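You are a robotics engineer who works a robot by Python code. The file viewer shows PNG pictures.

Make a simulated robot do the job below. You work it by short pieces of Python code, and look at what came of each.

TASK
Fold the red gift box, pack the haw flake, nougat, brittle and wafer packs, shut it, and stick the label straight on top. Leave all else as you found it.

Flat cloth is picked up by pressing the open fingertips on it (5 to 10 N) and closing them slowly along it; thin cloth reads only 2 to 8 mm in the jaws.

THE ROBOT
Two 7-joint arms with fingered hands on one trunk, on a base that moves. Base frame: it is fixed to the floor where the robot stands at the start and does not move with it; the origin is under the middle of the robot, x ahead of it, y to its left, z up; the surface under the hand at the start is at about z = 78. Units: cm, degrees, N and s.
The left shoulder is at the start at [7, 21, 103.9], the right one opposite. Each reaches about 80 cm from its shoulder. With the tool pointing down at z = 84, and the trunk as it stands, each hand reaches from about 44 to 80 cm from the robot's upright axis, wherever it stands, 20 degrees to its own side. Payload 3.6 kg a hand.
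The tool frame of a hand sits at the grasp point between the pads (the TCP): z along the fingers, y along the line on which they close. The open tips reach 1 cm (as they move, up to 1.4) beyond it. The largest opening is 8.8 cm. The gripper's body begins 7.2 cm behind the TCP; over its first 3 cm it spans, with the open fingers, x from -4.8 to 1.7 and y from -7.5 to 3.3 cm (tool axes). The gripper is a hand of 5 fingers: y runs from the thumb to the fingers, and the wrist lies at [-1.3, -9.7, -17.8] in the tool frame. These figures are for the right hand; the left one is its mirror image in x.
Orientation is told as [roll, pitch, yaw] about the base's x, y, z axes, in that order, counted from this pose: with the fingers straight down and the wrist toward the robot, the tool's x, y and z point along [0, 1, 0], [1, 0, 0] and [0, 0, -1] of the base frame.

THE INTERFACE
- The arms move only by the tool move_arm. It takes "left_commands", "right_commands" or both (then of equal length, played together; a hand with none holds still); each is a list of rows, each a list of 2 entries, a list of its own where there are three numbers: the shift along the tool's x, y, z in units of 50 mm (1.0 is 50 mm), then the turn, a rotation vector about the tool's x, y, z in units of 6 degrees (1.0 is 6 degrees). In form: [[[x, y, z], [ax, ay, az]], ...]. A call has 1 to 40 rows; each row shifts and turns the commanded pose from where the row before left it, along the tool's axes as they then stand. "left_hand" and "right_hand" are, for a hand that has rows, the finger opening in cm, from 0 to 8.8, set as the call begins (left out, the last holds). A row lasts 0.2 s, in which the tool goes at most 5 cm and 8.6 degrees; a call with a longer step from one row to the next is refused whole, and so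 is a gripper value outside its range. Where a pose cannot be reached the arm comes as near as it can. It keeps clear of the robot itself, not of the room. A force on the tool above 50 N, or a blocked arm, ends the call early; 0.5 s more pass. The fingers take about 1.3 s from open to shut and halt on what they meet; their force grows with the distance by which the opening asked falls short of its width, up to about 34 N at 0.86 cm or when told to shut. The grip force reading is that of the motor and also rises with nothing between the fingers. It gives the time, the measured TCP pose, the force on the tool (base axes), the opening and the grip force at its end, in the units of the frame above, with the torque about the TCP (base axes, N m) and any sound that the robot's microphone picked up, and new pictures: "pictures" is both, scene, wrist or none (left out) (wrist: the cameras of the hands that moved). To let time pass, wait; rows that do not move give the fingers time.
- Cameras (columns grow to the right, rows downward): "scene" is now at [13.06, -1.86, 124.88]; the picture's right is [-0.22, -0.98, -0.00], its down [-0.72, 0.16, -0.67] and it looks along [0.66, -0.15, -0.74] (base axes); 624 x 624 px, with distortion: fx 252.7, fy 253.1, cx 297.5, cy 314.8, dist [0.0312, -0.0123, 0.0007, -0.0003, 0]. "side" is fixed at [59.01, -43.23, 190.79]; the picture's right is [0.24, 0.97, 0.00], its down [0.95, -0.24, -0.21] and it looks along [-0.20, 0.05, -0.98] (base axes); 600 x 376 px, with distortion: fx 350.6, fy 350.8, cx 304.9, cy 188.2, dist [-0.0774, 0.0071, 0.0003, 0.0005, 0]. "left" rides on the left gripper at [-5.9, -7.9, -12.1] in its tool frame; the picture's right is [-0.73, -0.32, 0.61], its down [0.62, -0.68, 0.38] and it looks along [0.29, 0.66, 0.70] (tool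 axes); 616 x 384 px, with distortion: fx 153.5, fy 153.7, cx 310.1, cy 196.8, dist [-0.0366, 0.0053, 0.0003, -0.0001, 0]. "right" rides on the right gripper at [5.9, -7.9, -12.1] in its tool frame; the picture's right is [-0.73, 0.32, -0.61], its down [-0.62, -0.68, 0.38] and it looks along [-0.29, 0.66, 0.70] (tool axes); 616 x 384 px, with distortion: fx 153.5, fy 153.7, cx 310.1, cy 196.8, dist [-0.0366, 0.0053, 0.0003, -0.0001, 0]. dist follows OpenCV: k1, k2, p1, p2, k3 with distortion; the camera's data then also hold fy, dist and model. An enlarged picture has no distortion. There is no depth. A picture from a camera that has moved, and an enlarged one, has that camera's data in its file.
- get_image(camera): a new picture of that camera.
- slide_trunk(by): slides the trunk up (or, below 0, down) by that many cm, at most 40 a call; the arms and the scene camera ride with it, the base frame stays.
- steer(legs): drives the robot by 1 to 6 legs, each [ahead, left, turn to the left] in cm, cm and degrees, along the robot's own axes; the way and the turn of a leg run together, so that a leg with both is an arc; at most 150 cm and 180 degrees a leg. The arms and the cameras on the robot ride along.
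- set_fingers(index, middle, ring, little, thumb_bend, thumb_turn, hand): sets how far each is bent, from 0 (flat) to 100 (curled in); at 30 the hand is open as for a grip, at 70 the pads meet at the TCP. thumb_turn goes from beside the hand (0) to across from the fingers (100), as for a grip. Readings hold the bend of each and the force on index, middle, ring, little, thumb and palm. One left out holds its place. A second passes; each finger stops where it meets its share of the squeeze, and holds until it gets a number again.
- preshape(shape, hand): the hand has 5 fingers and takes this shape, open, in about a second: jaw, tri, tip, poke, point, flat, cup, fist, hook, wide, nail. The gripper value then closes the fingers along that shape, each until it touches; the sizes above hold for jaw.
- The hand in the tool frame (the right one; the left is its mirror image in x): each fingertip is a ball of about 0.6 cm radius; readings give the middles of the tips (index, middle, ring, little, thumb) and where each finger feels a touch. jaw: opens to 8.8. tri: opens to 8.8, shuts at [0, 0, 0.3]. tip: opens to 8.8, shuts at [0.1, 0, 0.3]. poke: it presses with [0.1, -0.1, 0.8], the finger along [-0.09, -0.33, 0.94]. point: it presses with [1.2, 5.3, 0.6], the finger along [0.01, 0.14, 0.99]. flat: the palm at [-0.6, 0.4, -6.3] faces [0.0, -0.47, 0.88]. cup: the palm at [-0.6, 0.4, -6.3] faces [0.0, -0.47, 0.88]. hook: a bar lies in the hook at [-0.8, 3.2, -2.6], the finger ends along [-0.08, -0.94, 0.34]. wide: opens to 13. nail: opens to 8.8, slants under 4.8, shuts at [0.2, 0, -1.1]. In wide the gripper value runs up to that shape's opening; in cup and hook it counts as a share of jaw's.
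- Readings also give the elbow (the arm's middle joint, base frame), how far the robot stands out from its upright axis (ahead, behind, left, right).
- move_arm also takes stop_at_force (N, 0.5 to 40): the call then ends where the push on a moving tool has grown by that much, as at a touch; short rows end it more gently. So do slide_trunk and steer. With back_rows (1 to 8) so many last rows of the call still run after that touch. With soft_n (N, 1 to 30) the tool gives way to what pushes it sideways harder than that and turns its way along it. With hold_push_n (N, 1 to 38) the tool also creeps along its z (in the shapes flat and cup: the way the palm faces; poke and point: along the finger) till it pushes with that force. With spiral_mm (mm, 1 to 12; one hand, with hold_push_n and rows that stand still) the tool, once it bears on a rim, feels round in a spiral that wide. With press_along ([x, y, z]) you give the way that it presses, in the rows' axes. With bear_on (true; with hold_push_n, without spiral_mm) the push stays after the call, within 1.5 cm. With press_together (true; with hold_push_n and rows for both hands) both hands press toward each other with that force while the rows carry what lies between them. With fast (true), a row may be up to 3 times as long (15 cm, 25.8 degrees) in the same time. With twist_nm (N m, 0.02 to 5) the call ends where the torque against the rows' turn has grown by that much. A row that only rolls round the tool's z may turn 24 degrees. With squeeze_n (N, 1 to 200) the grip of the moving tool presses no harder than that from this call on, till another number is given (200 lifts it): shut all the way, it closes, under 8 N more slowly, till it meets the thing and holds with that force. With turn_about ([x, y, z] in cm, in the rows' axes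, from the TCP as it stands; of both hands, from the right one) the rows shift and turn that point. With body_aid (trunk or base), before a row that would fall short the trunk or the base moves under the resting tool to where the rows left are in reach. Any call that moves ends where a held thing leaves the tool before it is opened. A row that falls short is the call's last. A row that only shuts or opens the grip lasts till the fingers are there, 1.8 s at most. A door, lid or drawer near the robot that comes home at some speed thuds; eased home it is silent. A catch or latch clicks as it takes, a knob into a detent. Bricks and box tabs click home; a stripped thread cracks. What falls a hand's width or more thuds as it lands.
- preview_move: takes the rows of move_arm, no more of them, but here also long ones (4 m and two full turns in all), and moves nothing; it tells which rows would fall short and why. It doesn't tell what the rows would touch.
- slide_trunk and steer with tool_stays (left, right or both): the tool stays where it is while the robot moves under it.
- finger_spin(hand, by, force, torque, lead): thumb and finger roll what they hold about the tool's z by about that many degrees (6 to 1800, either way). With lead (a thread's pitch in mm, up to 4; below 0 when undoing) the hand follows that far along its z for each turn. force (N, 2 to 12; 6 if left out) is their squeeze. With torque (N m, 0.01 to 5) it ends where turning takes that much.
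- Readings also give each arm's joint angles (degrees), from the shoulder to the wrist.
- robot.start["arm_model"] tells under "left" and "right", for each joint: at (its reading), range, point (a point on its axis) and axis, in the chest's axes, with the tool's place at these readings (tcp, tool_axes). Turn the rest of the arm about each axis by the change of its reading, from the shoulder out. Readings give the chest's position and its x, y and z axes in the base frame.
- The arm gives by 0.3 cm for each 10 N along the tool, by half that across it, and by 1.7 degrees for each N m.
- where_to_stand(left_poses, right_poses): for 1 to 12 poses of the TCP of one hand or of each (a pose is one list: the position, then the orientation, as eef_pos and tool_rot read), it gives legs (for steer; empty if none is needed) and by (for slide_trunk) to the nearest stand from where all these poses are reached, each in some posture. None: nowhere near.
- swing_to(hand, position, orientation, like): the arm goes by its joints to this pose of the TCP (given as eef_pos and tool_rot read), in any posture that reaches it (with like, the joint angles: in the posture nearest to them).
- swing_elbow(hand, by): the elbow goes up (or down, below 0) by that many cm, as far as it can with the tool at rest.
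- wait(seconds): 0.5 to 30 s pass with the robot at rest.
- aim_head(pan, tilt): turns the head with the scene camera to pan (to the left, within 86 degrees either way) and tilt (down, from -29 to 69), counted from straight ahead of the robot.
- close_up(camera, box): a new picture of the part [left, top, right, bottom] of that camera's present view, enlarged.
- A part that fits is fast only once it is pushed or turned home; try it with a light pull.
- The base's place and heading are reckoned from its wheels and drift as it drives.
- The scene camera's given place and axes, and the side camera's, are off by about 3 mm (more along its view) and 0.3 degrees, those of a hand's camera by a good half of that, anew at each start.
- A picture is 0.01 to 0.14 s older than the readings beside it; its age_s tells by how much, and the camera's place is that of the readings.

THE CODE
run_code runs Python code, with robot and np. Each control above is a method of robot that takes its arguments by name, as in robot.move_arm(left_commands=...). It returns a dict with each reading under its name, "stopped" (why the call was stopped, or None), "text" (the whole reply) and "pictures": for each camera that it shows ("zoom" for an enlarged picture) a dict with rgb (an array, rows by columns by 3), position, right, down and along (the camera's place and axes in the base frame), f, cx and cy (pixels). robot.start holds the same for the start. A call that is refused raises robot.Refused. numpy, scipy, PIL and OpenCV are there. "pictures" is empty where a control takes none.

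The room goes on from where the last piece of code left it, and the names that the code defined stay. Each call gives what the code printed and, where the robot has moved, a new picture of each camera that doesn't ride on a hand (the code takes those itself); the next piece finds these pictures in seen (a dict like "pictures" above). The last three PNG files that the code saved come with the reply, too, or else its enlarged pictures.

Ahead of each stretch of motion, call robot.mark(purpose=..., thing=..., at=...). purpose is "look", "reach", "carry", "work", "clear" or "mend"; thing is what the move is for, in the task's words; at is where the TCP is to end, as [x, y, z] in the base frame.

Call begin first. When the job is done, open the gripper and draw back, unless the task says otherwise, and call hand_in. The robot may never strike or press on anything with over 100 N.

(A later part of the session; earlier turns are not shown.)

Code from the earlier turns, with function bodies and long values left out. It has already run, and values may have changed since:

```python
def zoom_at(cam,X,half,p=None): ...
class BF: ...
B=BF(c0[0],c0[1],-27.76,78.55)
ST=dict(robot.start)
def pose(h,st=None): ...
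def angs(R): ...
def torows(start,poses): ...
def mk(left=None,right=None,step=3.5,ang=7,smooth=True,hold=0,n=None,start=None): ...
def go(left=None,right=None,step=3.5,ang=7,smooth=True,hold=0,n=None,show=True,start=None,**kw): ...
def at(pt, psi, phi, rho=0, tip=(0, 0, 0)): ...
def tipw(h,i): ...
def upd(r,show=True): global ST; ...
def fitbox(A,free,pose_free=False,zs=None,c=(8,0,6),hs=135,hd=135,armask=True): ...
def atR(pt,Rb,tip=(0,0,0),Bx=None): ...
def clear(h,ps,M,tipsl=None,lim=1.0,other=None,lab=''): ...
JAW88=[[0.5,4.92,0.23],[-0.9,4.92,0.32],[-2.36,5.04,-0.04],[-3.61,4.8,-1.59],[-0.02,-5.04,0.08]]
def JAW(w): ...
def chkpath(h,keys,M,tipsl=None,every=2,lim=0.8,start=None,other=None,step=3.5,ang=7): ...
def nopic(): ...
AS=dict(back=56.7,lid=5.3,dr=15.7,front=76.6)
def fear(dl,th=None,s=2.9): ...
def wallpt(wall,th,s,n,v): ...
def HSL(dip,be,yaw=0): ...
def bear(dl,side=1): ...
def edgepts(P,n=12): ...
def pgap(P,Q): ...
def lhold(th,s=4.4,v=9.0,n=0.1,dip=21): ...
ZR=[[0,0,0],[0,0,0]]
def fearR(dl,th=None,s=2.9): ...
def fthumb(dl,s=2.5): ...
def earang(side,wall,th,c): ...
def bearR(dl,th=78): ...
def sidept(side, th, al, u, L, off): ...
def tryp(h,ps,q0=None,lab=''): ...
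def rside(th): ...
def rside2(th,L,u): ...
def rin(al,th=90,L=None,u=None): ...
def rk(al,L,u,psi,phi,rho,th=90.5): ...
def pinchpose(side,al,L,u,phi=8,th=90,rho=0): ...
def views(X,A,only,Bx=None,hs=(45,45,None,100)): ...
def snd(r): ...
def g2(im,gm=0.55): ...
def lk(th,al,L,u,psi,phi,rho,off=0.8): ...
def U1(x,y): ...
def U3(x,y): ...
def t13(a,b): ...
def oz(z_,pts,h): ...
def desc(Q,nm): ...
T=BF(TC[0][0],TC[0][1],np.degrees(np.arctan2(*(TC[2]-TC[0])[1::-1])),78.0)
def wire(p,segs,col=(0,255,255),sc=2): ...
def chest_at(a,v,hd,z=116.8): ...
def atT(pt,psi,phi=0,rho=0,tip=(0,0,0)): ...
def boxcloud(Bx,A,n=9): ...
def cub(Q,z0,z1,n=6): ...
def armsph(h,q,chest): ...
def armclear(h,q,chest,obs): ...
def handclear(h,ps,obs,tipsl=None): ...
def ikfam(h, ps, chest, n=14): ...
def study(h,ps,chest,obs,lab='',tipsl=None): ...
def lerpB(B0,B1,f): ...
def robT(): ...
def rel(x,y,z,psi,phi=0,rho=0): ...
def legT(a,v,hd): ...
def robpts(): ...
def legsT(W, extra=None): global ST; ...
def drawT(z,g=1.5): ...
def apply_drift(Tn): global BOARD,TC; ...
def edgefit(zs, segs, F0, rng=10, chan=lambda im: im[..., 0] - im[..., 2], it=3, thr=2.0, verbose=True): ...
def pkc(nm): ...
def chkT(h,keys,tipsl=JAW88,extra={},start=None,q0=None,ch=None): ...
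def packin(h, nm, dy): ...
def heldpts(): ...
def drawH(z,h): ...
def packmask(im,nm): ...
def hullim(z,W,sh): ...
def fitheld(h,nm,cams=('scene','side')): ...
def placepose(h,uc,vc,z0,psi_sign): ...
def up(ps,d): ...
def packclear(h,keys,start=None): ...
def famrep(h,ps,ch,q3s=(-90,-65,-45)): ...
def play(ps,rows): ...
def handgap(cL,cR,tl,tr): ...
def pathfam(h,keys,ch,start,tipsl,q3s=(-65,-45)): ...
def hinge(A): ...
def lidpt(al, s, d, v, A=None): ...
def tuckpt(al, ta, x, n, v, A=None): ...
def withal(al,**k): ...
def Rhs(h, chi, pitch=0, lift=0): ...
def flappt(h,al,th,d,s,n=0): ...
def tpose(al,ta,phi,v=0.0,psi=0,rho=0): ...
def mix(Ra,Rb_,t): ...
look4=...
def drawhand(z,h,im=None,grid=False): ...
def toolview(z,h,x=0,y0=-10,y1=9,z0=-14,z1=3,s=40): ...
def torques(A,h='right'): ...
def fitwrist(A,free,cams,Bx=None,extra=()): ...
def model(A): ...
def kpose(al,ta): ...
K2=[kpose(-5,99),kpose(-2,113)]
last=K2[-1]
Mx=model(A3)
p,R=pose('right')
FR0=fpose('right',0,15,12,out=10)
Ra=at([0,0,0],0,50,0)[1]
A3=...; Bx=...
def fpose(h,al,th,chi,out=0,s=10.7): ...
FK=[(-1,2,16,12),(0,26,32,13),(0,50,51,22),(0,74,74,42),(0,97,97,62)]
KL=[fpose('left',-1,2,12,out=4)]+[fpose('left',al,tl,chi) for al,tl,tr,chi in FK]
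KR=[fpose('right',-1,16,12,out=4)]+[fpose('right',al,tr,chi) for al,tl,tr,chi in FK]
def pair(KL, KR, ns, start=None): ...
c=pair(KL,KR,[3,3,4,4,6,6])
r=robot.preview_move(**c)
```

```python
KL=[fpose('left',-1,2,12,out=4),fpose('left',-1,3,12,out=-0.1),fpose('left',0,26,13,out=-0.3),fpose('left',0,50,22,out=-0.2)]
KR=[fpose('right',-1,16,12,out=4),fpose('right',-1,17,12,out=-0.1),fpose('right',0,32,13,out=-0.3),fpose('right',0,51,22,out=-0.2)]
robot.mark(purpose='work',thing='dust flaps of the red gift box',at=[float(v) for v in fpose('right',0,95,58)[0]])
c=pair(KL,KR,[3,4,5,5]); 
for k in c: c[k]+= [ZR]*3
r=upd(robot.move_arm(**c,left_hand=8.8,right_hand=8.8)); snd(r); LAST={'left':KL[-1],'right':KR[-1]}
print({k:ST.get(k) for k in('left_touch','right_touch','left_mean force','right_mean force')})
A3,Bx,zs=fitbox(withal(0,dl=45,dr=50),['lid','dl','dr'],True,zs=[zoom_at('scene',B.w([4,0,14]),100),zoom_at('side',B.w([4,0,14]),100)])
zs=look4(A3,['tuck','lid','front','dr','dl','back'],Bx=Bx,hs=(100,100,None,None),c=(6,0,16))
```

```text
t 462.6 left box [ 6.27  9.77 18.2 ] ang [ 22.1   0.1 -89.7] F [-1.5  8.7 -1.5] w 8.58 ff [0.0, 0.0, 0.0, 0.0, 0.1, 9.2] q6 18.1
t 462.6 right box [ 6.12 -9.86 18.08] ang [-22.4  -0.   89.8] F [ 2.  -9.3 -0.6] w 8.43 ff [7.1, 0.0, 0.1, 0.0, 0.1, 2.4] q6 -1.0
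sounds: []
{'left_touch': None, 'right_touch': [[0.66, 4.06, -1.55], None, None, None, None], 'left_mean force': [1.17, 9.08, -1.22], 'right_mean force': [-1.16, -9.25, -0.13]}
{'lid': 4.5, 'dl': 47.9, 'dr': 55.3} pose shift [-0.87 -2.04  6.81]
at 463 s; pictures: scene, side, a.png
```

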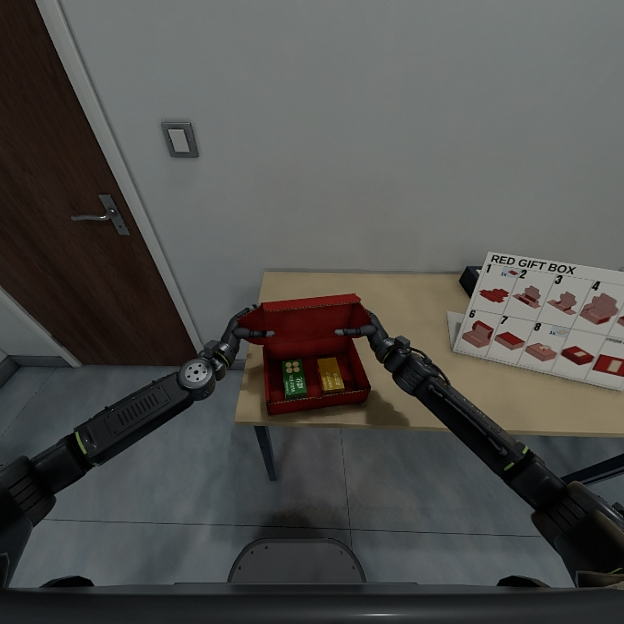

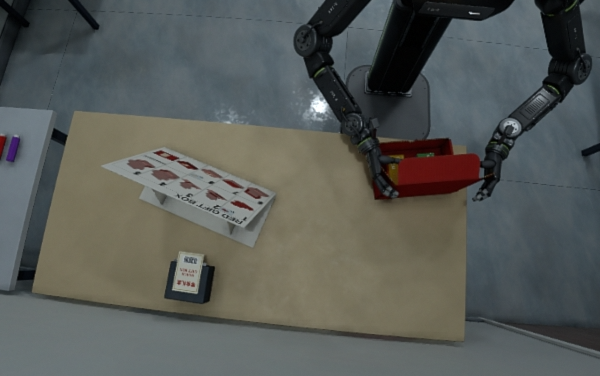

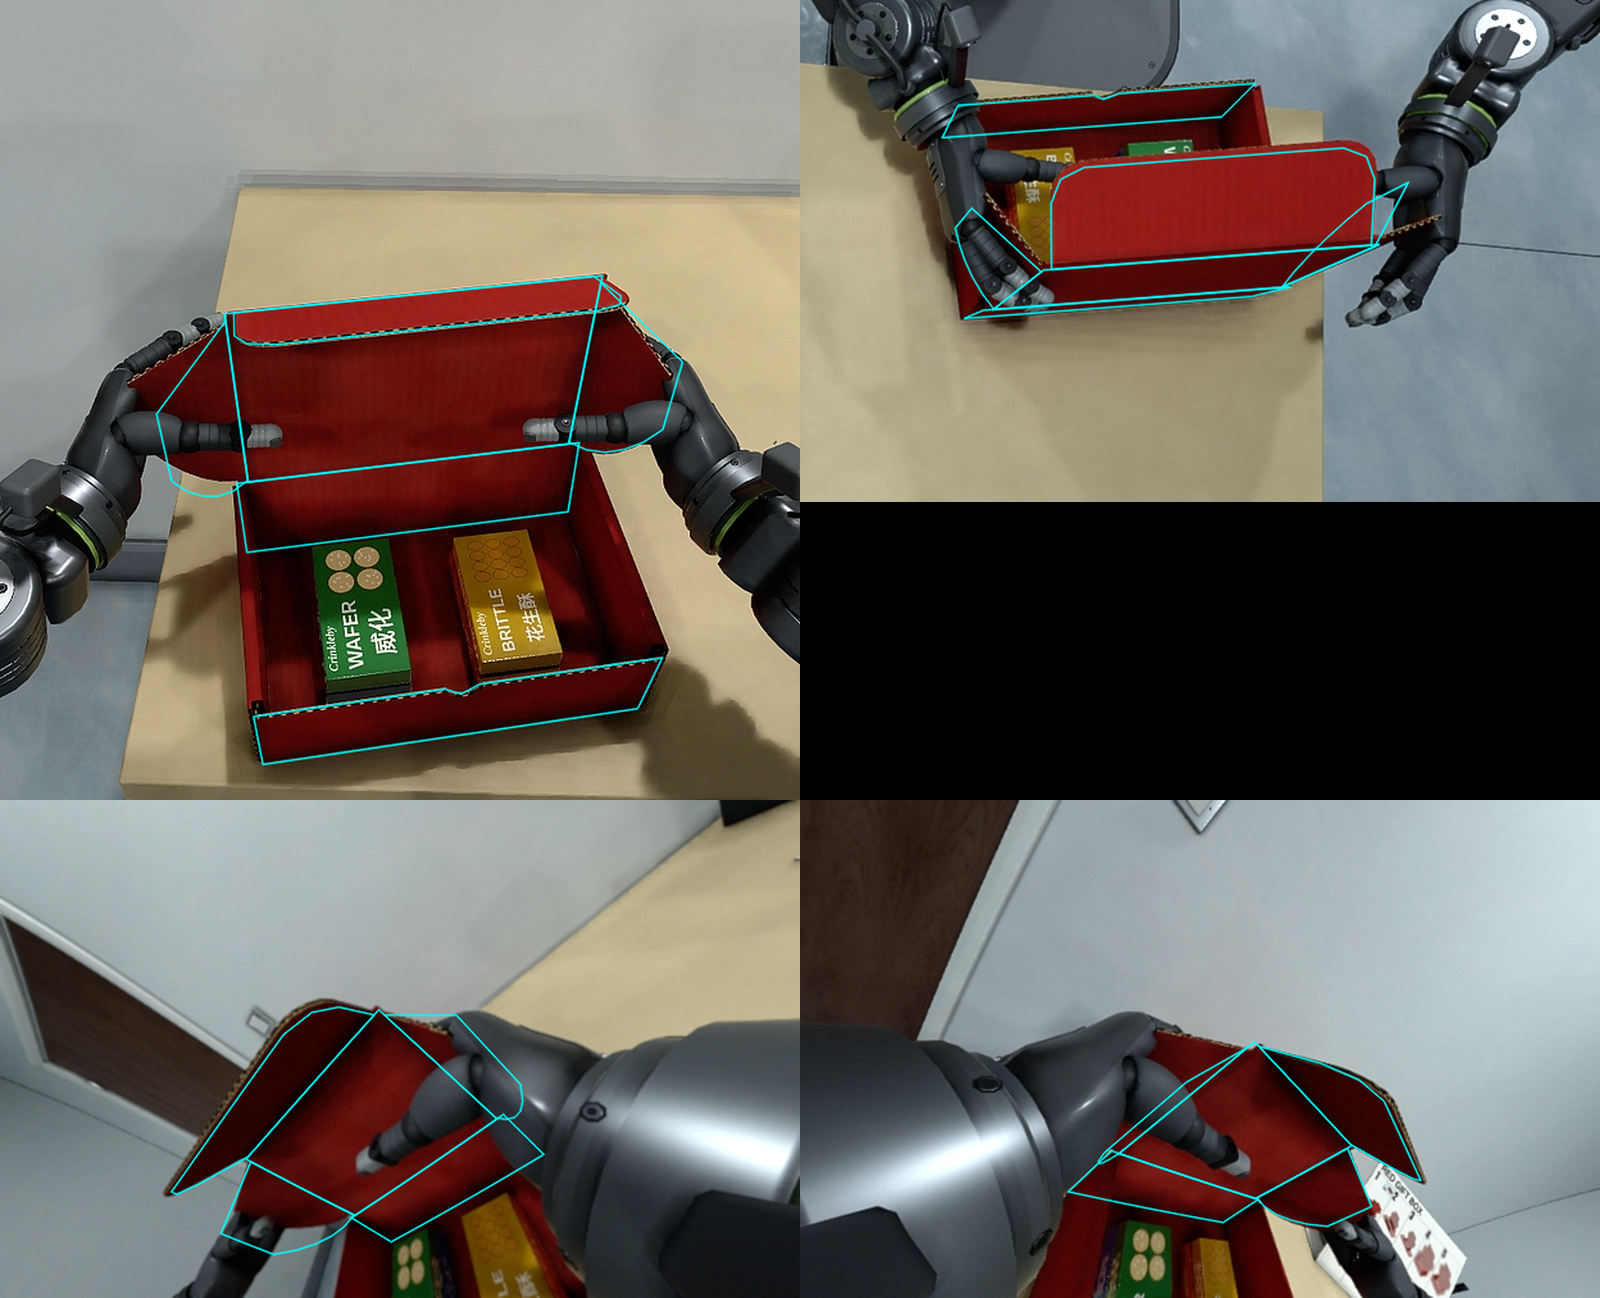

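```python
Bold=BF(B.x,B.y,B.a,B.z); B.set(Bx.x,Bx.y,Bx.a)
zs0=[zoom_at('scene',B.w([4,0,14]),100),zoom_at('side',B.w([4,0,14]),100)]
A3,Bx,zs=fitbox({**A3,'dl':18,'dr':66},['lid','dl','dr','tuck'],True,zs=zs0)
B.set(Bx.x,Bx.y,Bx.a); print(Bold.b(B.o).round(2),B.a-Bold.a,T.b(B.o).round(1),B.a-T.a)
Mx=model(A3)
for h,k in(('left','dl'),('right','dr')):
    p,R=pose(h); print(h,'edge',((B.w(Mx[k][5:7].mean(0))-p)@R).round(2),'fold',((B.w((Mx[k][0]+Mx[k][7])/2)-p)@R).round(2),B.b(p).round(2),angs(R).round(1))
zs=look4(A3,['tuck','lid','front','dr','dl','back'],hs=(100,100,None,None),c=(6,0,16))
```

```text
{'lid': 4.5, 'dl': 22.3, 'dr': 63.8, 'tuck': 62.3} pose shift [0.01 0.02 0.1 ]
[-0.87 -2.03  0.  ] 6.909178199425609 [ 11.6 -19.8   0.2] 10.166255978373568
left edge [ 0.9  -0.22 -7.11] fold [ 3.11  0.56 -0.61] [ 8.5  10.85 18.2 ] [ 15.2   0.1 -89.7]
right edge [-0.72  0.3  -6.56] fold [-2.99  3.98 -1.17] [ 5.99 -8.62 18.08] [-29.3  -0.   89.8]
at 463 s; pictures: a.png
```

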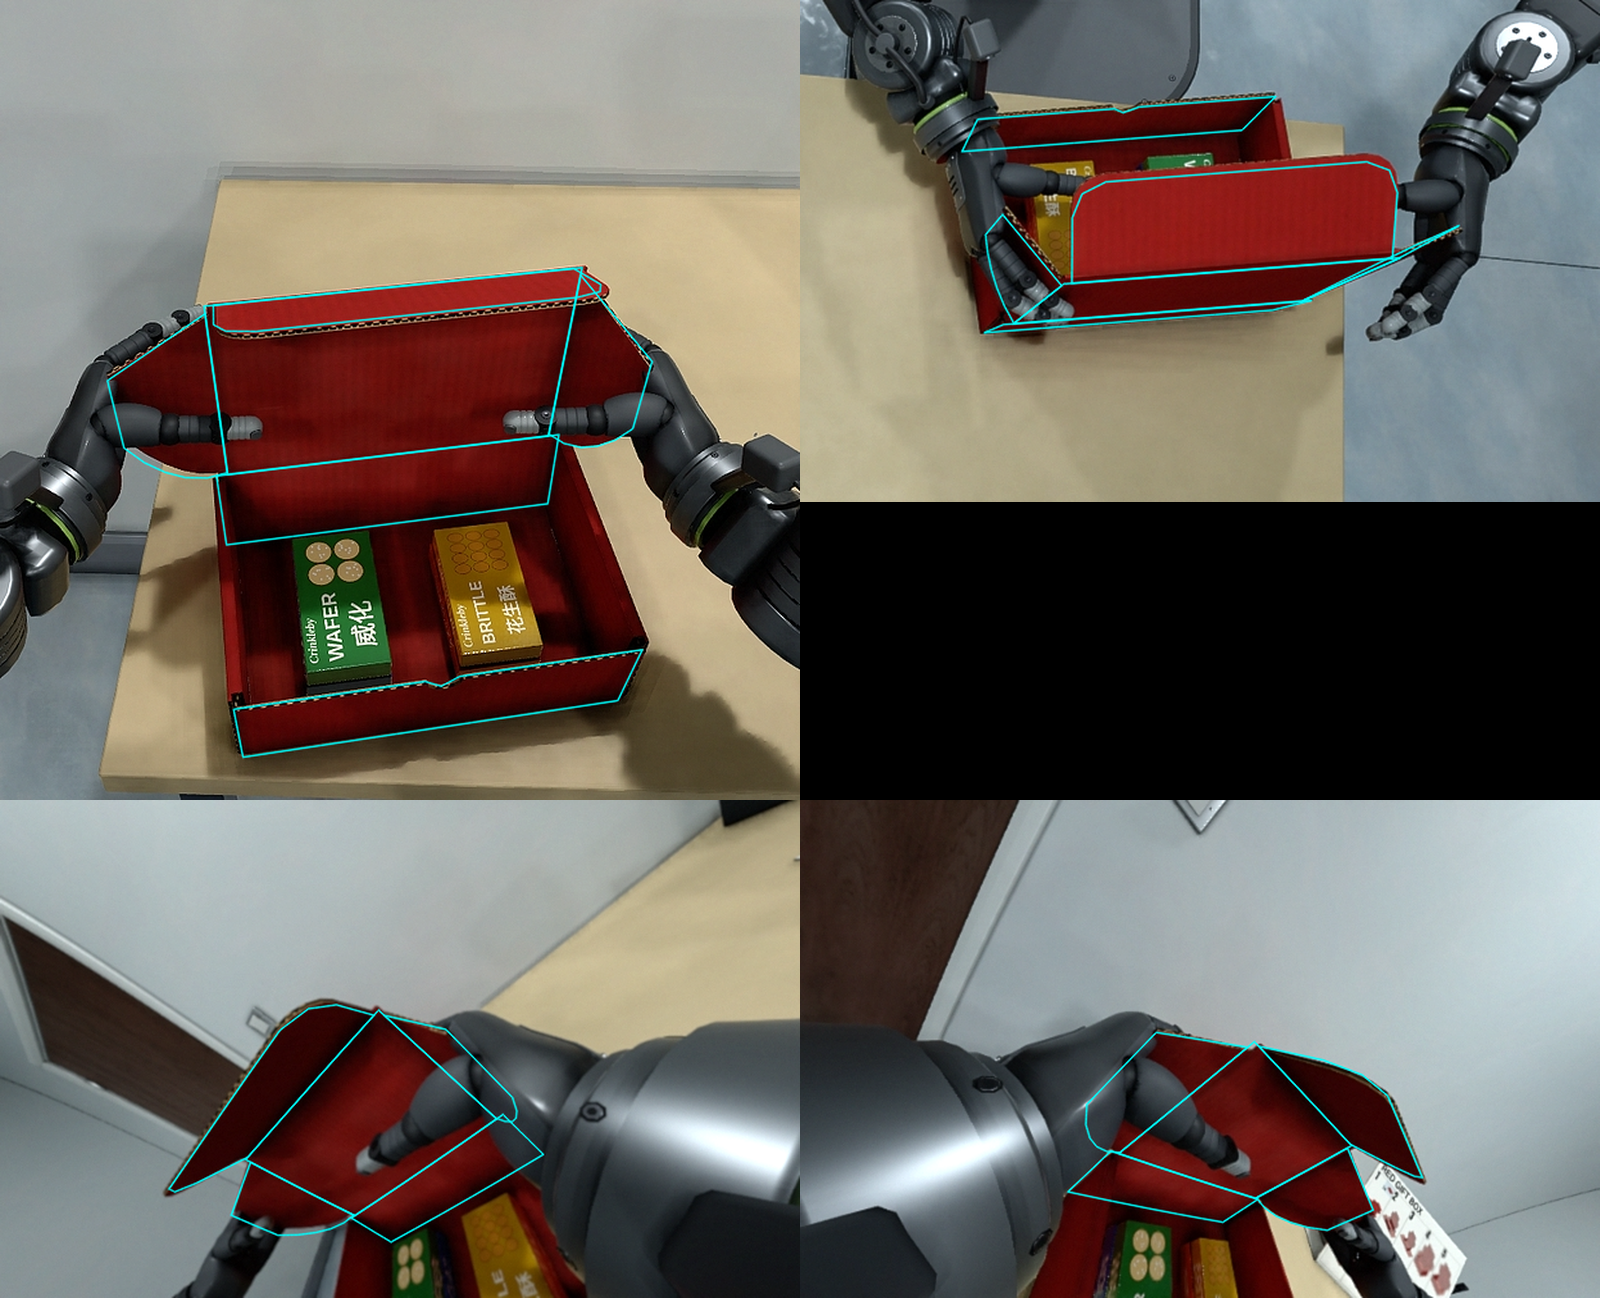

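```python
B.set(Bold.x,Bold.y,Bold.a)
KL=[fpose('left',0,62,27,out=-0.2),fpose('left',0,78,43,out=-0.1),fpose('left',0,96,60,out=-0.1)]
KR=[fpose('right',0,57,23,out=-0.2),fpose('right',0,77,42,out=-0.1),fpose('right',0,96,60,out=-0.1)]
c=pair(KL,KR,[5,5,6],LAST)
for k in c: c[k]+= [ZR]*4
r=robot.preview_move(**c); print(r['text'].split('\n')[0][:350])
if 'every row' in r['text']:
    r=upd(robot.move_arm(**c)); snd(r); LAST={'left':KL[-1],'right':KR[-1]}
    print({k:ST.get(k) for k in('left_touch','right_touch','left_mean force','right_mean force')})
    A3,Bx,zs=fitbox(withal(0,dl=92,dr=92),['lid','dl','dr'],True,zs=[zoom_at('scene',B.w([4,0,14]),100),zoom_at('side',B.w([4,0,14]),100)])
    zs=look4(A3,['tuck','lid','front','dr','dl','back'],Bx=Bx,hs=(100,100,None,None),c=(6,0,16)); print(ST['left_joint angles'],ST['right_joint angles'])
```

```text
every row is in reach
t 467.1 left box [ 8.03  7.71 18.07] ang [ 60.1   0.1 -89.7] F [ 0.2  8.  -2.7] w 8.48 ff [6.3, 0.0, 0.0, 0.0, 0.0, 2.4] q6 65.7
t 467.1 right box [ 7.83 -7.66 18.04] ang [-59.8   0.1  89.8] F [ 0.2 -7.3  0.8] w 8.5 ff [6.3, 0.0, 0.1, 0.0, 0.0, 1.5] q6 -25.7
sounds: []
{'left_touch': [[-0.61, 3.82, -1.1], None, None, None, None], 'right_touch': [[0.6, 3.6, -1.37], None, None, None, None], 'left_mean force': [2.47, 6.08, -1.32], 'right_mean force': [-1.9, -5.58, 0.13]}
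{'lid': 4.8, 'dl': 93.0, 'dr': 91.7} pose shift [-0.23  0.53 -1.08]
[25.8, 20.3, -56.4, 99.5, 125.9, 65.7, -7.8] [3.0, -3.6, -15.8, 102.5, -55.2, -25.7, 139.3]
at 467 s; pictures: scene, side, a.png
```

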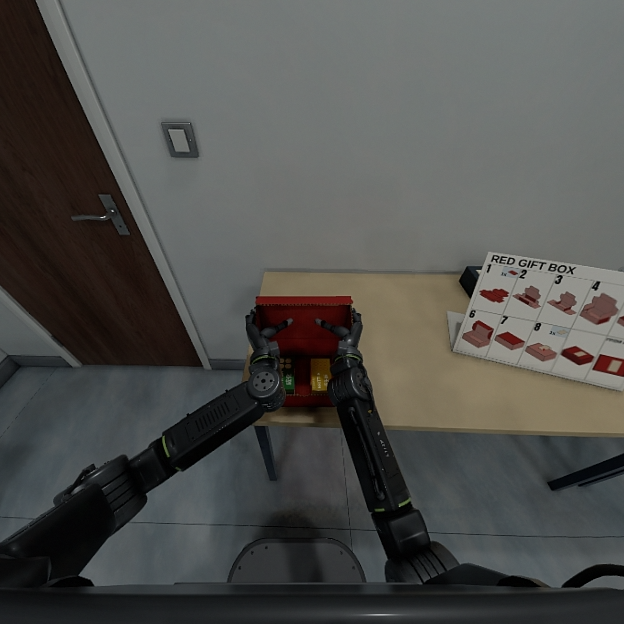

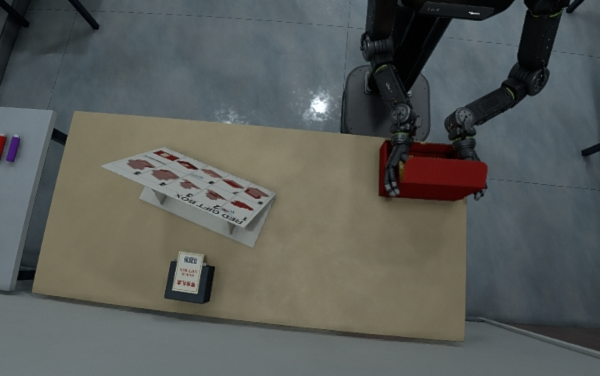

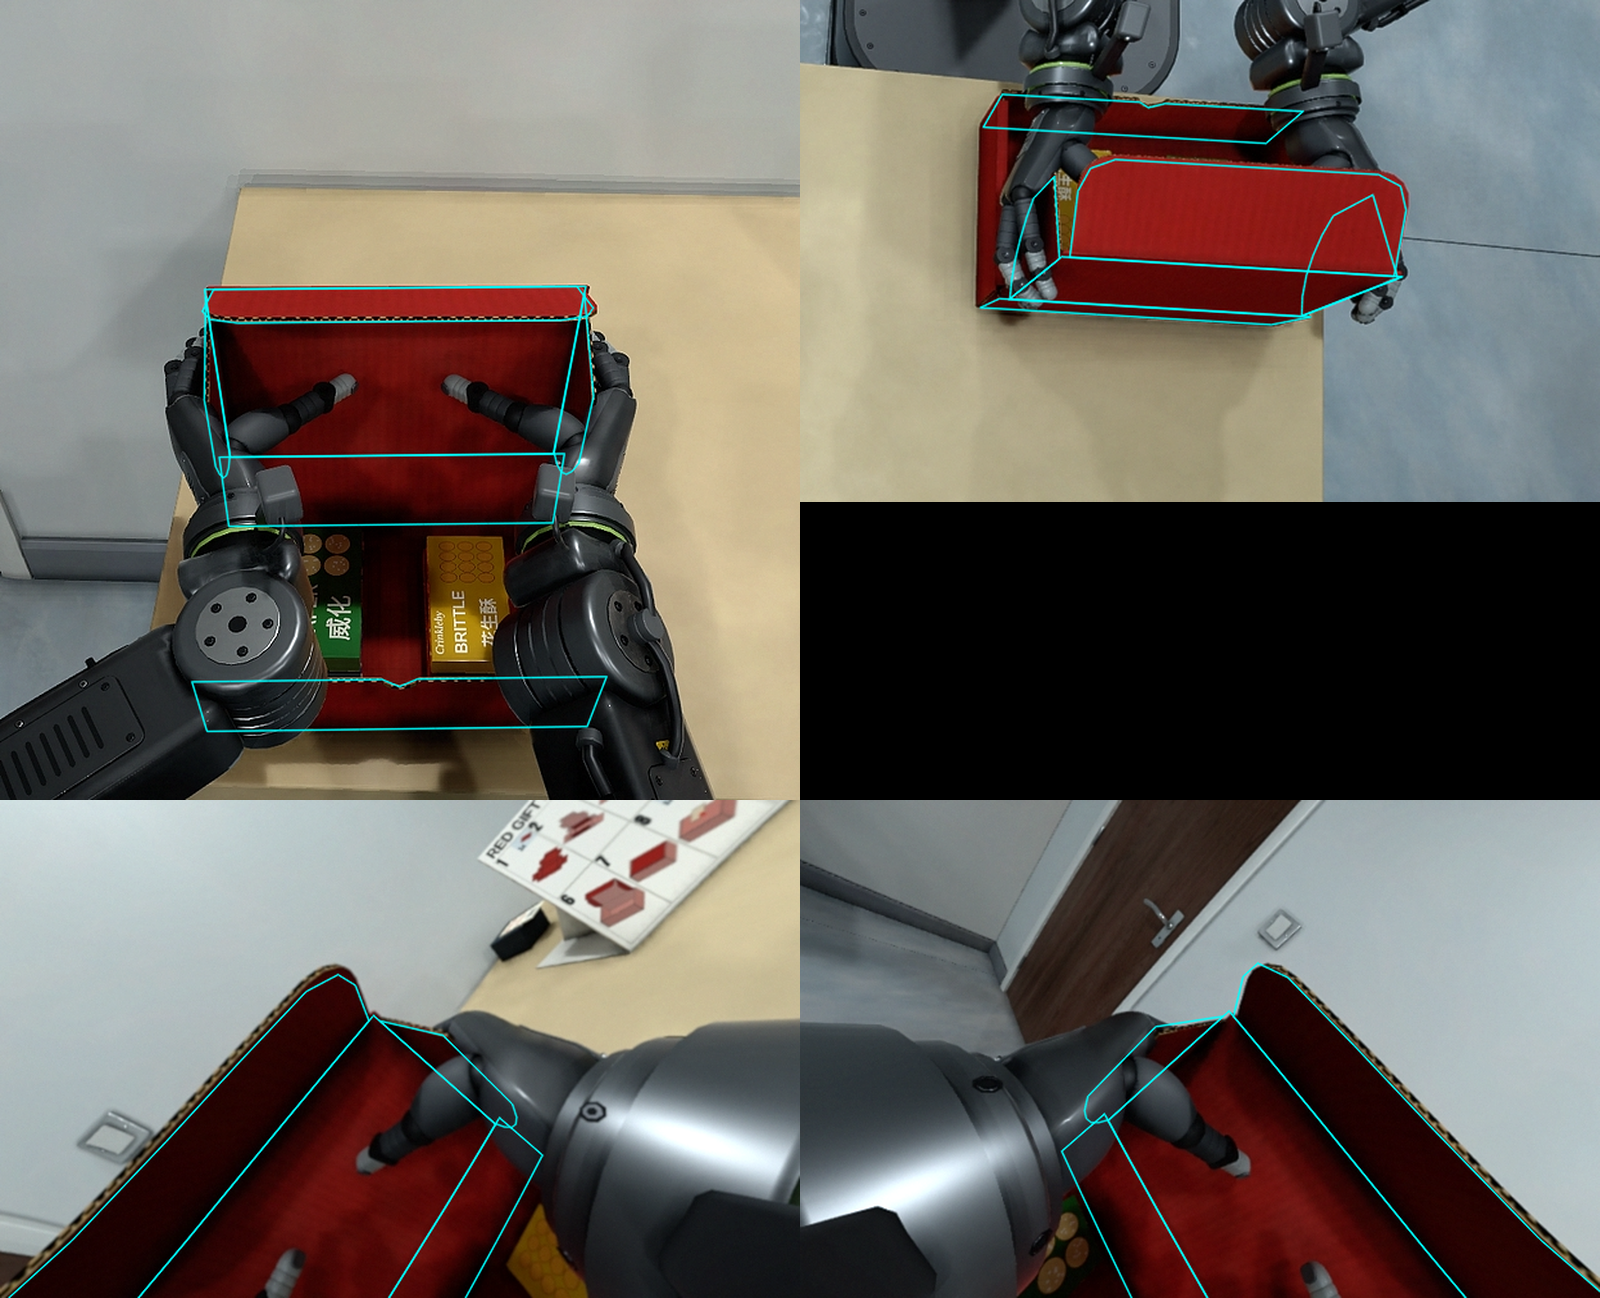

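```python
Bn=BF(Bx.x,Bx.y,Bx.a,B.z); B.set(Bn.x,Bn.y,Bn.a); print(T.b(B.o).round(2),B.a-T.a)
W2=4.4; TH2=(0,-2.85,0.42); print(JAW(W2).round(2))
def spose(h,al,th,d=4.3,s=11.5,n=0.8,chi=-20,lift=20,tip=TH2):
    return atR(flappt(h,al,th,d,s,n),Rhs(h,chi,al,lift),tip)
def opose(h):
    sg=1 if h=='left' else -1; return atR([1.8,sg*17.8,18.6],Rhs(h,3,0,10),(0,-5.0,0.15))
KO={h:[fpose(h,0,75,42,out=0.4),fpose(h,0,54,22,out=1.6),opose(h)] for h in('left','right')}
KS={h:[spose(h,0,54,5.0,n=2.0),spose(h,0,62,4.9),spose(h,0,93),spose(h,20,93,s=11.2),spose(h,40,93,s=11.1),spose(h,60,91,s=11.3)] for h in('left','right')}
for h in('left','right'):
    q=ST[h+'_joint angles']
    for i,ps in enumerate(KO[h]+KS[h]): q=tryp(h,ps,q,lab=h+str(i))
for ps,al,th in zip(KS['left'],(0,0,0,20,40,60),(54,62,93,93,93,91)):
    clear('left',ps,model(withal(al,dl=th,dr=th)),JAW(W2),lim=1.6,lab=str((al,th))); print('     wrist',B.b(ps[0]+ps[1]@[1.3,-9.7,-17.8]).round(1))
chkpath('left',KO['left'][2:],model(withal(0,dl=54,dr=54)),JAW88,lim=2,start=KO['left'][1],step=1)
c=pair(KO['left']+KS['left'],KO['right']+KS['right'],[4,4,4,5,1,3,4,4,4],LAST)
r=robot.preview_move(**c); print(r['text'].split('\n')[0][:600])
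```

```text
[ 12.04 -17.23   0.23] 2.1743456733071334
[[ 0.5   2.76  0.56]
 [-0.9   2.76  0.61]
 [-2.33  2.82  0.28]
 [-3.6   2.8  -0.99]
 [-0.01 -2.87  0.49]]
left0 [ 6.9  8.7 18.1] [ 22.  32. -52. 105. 131.  41.  -5.] e0.00 m33
left1 [ 5.9 10.9 18.1] [ 39.  49. -70. 102. 113.  24.  33.] e0.00 m42
left2 [ 6.8 18.2 18.7] [ 20.  37. -18.  88. 109. -38.  15.] e0.00 m43
left3 [ 8.7 15.6 18.7] [ 48.  37. -43.  64. 121. -60.   6.] e0.00 m21
left4 [ 7.7 14.1 18.7] [ 45.  37. -41.  69. 118. -58.   9.] e0.00 m23
left5 [ 7.3 11.6 18.7] [ 44.  35. -41.  72. 114. -55.  12.] e0.00 m26
left6 [ 3.6 11.6 17.2] [ 27.  34. -26.  86. 108. -51.  -5.] e0.00 m30
left7 [ 0.6 11.6 14.8] [ 14.  28. -15.  90. 109. -51. -31.] e0.00 m30
left8 [-1.6 11.8 11.7] [  8.  22.  -9.  87. 118. -56. -64.] e0.00 m25
right0 [ 6.9 -8.7 18.1] [  3.   8. -13. 105.  -5. -16. 103.] e0.00 m31
right1 [  5.9 -10.9  18.1] [ 15.  39. -33.  99.  64.  -1.  67.] e0.00 m45
right2 [  6.8 -18.2  18.7] [ 22.  39. -17.  82. 115. -44.   9.] e0.00 m37
right3 [  8.7 -15.6  18.7] [ 52.  38. -47.  56. 127. -65.  -1.] e0.00 m16
right4 [  7.7 -14.1  18.7] [ 48.  38. -45.  63. 124. -62.   3.] e0.00 m19
right5 [  7.3 -11.6  18.7] [ 47.  37. -43.  67. 120. -60.   6.] e0.00 m21
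right6 [  3.6 -11.6  17.2] [ 29.  36. -26.  81. 115. -55. -10.] e0.00 m26
right7 [  0.6 -11.6  14.8] [ 16.  31. -15.  86. 116. -55. -35.] e0.00 m26
right8 [ -1.6 -11.8  11.7] [ 10.  26. -10.  83. 124. -60. -66.] e0.00 m21
(0, 54) thumb3-dl 1.1
     wrist [ 5.7 34.9 24.4]
(0, 62) thumb3-dl -0.1, index3-dl 0.7, index3-lid 0.7, middle3-lid 1.0, middle3-dl 1.0, thumb2-dl 1.4
     wrist [ 4.6 33.3 24.4]
(0, 93) thumb3-dl -0.1, middle3-lid 0.1, index3-lid 0.1, ring3-lid 0.2, ring3-dl 0.3, middle3-dl 0.6, index2-lid 0.8, middle2-lid 0.8, middle2-dl 0.8
     wrist [ 4.2 30.9 24.4]
(20, 93) thumb3-dl -0.1, middle3-lid 0.1, index3-lid 0.1, ring3-lid 0.2, ring3-dl 0.3, middle3-dl 0.6, index2-lid 0.8, middle2-lid 0.8, middle2-dl 0.8
     wrist [-1.2 30.9 21.5]
(40, 93) thumb3-dl -0.1, middle3-lid 0.1, index3-lid 0.1, ring3-lid 0.2, ring3-dl 0.3, middle3-dl 0.6, index2-lid 0.8, middle2-lid 0.8, middle2-dl 0.8
     wrist [-5.3 30.9 17.2]
(60, 91) thumb3-dl -0.1, middle3-lid 0.1, index3-lid 0.1, ring3-lid 0.2, ring3-dl 0.3, middle3-dl 0.5, index3-dl 0.8, index2-lid 0.8, middle2-lid 0.8
     wrist [-8.  31.1 11.9]
left 9 rows; near: {'lid': (1.4, 'middle3', '1/9'), 'dl': (0.7, 'thumb1', '1/9')}
every row is in reach
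at 467 s; pictures: scene, side
```

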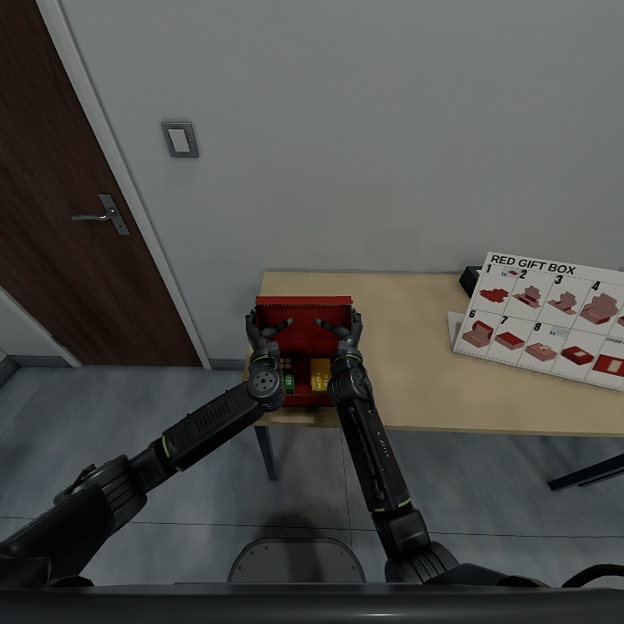

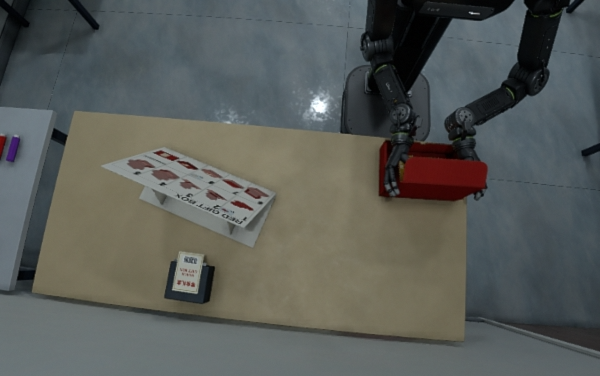

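```python
robot.mark(purpose='reach',thing='dust flaps and lid of the red gift box',at=[float(v) for v in KS['right'][2][0]])
c=pair(KO['left'],KO['right'],[4,4,4],LAST)
r=upd(robot.move_arm(**c)); snd(r); LAST={h:KO[h][-1] for h in KO}
A3,Bx,zs=fitbox(withal(0,dl=52,dr=52),['lid','dl','dr'],True,zs=[zoom_at('scene',B.w([4,0,14]),100),zoom_at('side',B.w([4,0,14]),100)])
zs=look4(A3,['tuck','lid','front','dr','dl','back'],Bx=Bx,hs=(100,100,150,150),c=(6,0,16)); print(ST['left_joint angles'],ST['right_joint angles'])
```

```text
t 470.9 left box [ 6.86 18.22 18.48] ang [  3.2   0.3 -80.2] F [ 0.8 -0.8 -0.3] w 8.79 ff [0.0, 0.0, 0.0, 0.0, 0.1, 0.0] q6 -31.9
t 470.9 right box [  6.75 -18.33  18.54] ang [-2.7  0.4 80. ] F [-0.1  0.5 -0.9] w 8.76 ff [0.0, 0.0, 0.1, 0.0, 0.0, 0.0] q6 28.5
sounds: []
{'lid': 4.9, 'dl': 49.7, 'dr': 47.6} pose shift [-0.35  0.13 -0.69]
[22.2, 42.9, -26.8, 88.2, 119.8, -31.9, 9.3] [41.2, 56.2, -58.7, 82.8, -13.7, 28.5, 157.9]
at 471 s; pictures: scene, side, a.png
```

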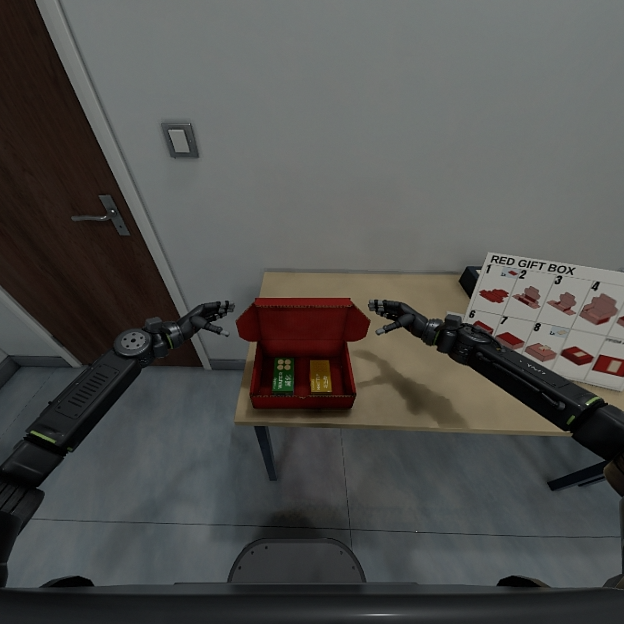

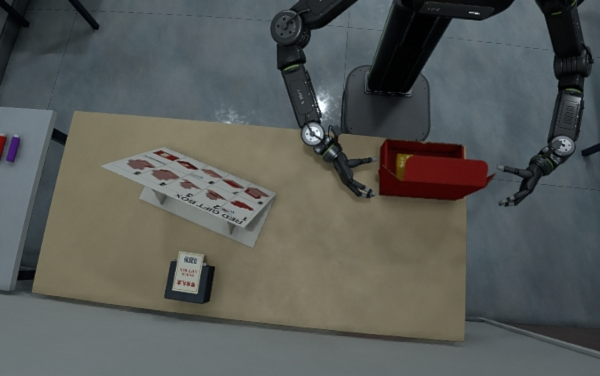

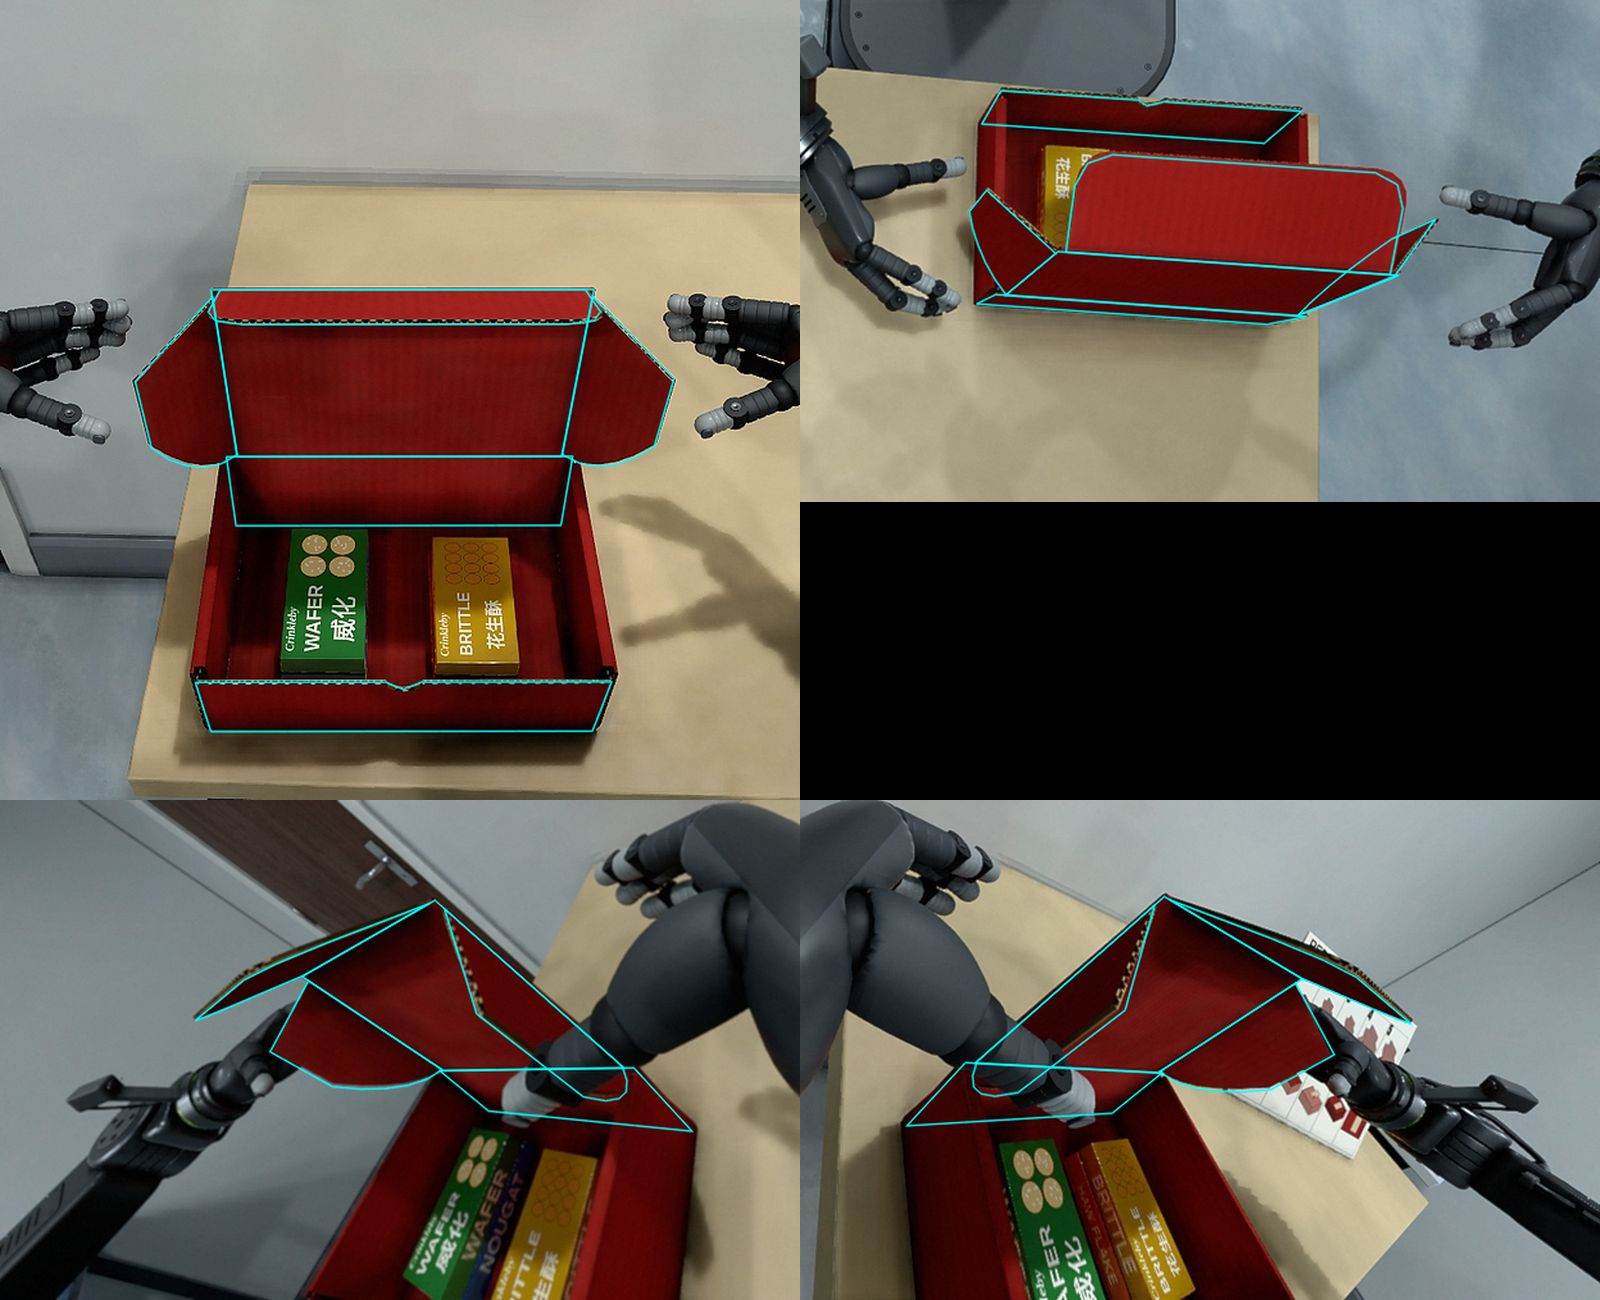

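```python
B.set(Bx.x,Bx.y,Bx.a); AS.update(lid=4.9,dl=49.5,dr=48)
KS={h:[spose(h,0,49,6.5,n=3.2,chi=-12,lift=16),spose(h,0,49,5.4,n=1.2),spose(h,-0.5,70,4.9),spose(h,-0.5,93.5,4.4)] for h in('left','right')}
KC={h:[spose(h,20,93.5,4.4,s=11.1),spose(h,40,93.5,4.3,s=11.1),spose(h,60,91,4.2,s=11.3)] for h in('left','right')}
c=pair(KS['left']+KC['left'],KS['right']+KC['right'],[4,2,3,3,5,5,5],LAST)
r=robot.preview_move(**c); print(r['text'].split('\n')[0][:600])
if 'every row' in r['text']:
    robot.mark(purpose='work',thing='dust flaps of the red gift box',at=[float(v) for v in KS['right'][-1][0]])
    c=pair(KS['left'],KS['right'],[4,3,4,4],LAST)
    for k in c: c[k]+=[ZR]*2
    r=upd(robot.move_arm(**c,left_hand=W2,right_hand=W2,squeeze_n=200)); snd(r); LAST={h:KS[h][-1] for h in KS}
    for h in('left','right'): print(h,ST.get(h+'_touch'),[B.b(tipw(h,i)).round(2).tolist() for i in (0,1,2,4)],ST[h+'_joint angles'])
    A3,Bx,zs=fitbox(withal(0,dl=92,dr=92),['lid','dl','dr'],True,zs=[zoom_at('scene',B.w([4,0,14]),100),zoom_at('side',B.w([4,0,14]),100)])
    zs=look4(A3,['tuck','lid','front','dr','dl','back'],Bx=Bx,hs=(100,100,150,150),c=(6,0,16))
```

```text
every row is in reach
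t 475.0 left box [ 7.33 11.75 18.59] ang [-19.   -7.1 -71.1] F [-0.4  1.3  0.5] w 4.38 ff [0.0, 0.0, 0.0, 0.1, 1.8, 0.0] q6 -57.3
t 475.0 right box [  7.15 -11.63  18.59] ang [18.9 -7.1 71.2] F [ 0.2 -2.8  0.7] w 4.48 ff [0.8, 0.8, 0.1, 0.1, 1.8, 0.1] q6 45.5
sounds: []
left [None, None, None, None, [-0.3, -3.12, 0.93]] [[9.86, 10.46, 18.68], [9.95, 10.89, 17.34], [10.04, 11.6, 16.07], [4.54, 12.51, 18.87]] [43.1, 34.7, -39.2, 72.1, 113.2, -57.3, 12.1]
right [[0.52, 2.39, 0.52], [-0.91, 2.32, 0.51], None, None, [0.29, -3.2, 0.86]] [[9.65, -10.32, 18.67], [9.64, -10.72, 17.34], [9.75, -11.53, 16.1], [4.39, -12.45, 18.85]] [64.6, 46.3, -80.7, 70.8, -26.6, 45.5, 172.7]
{'lid': 4.8, 'dl': 89.9, 'dr': 91.9} pose shift [0.02 0.07 0.48]
at 475 s; pictures: scene, side, a.png
```

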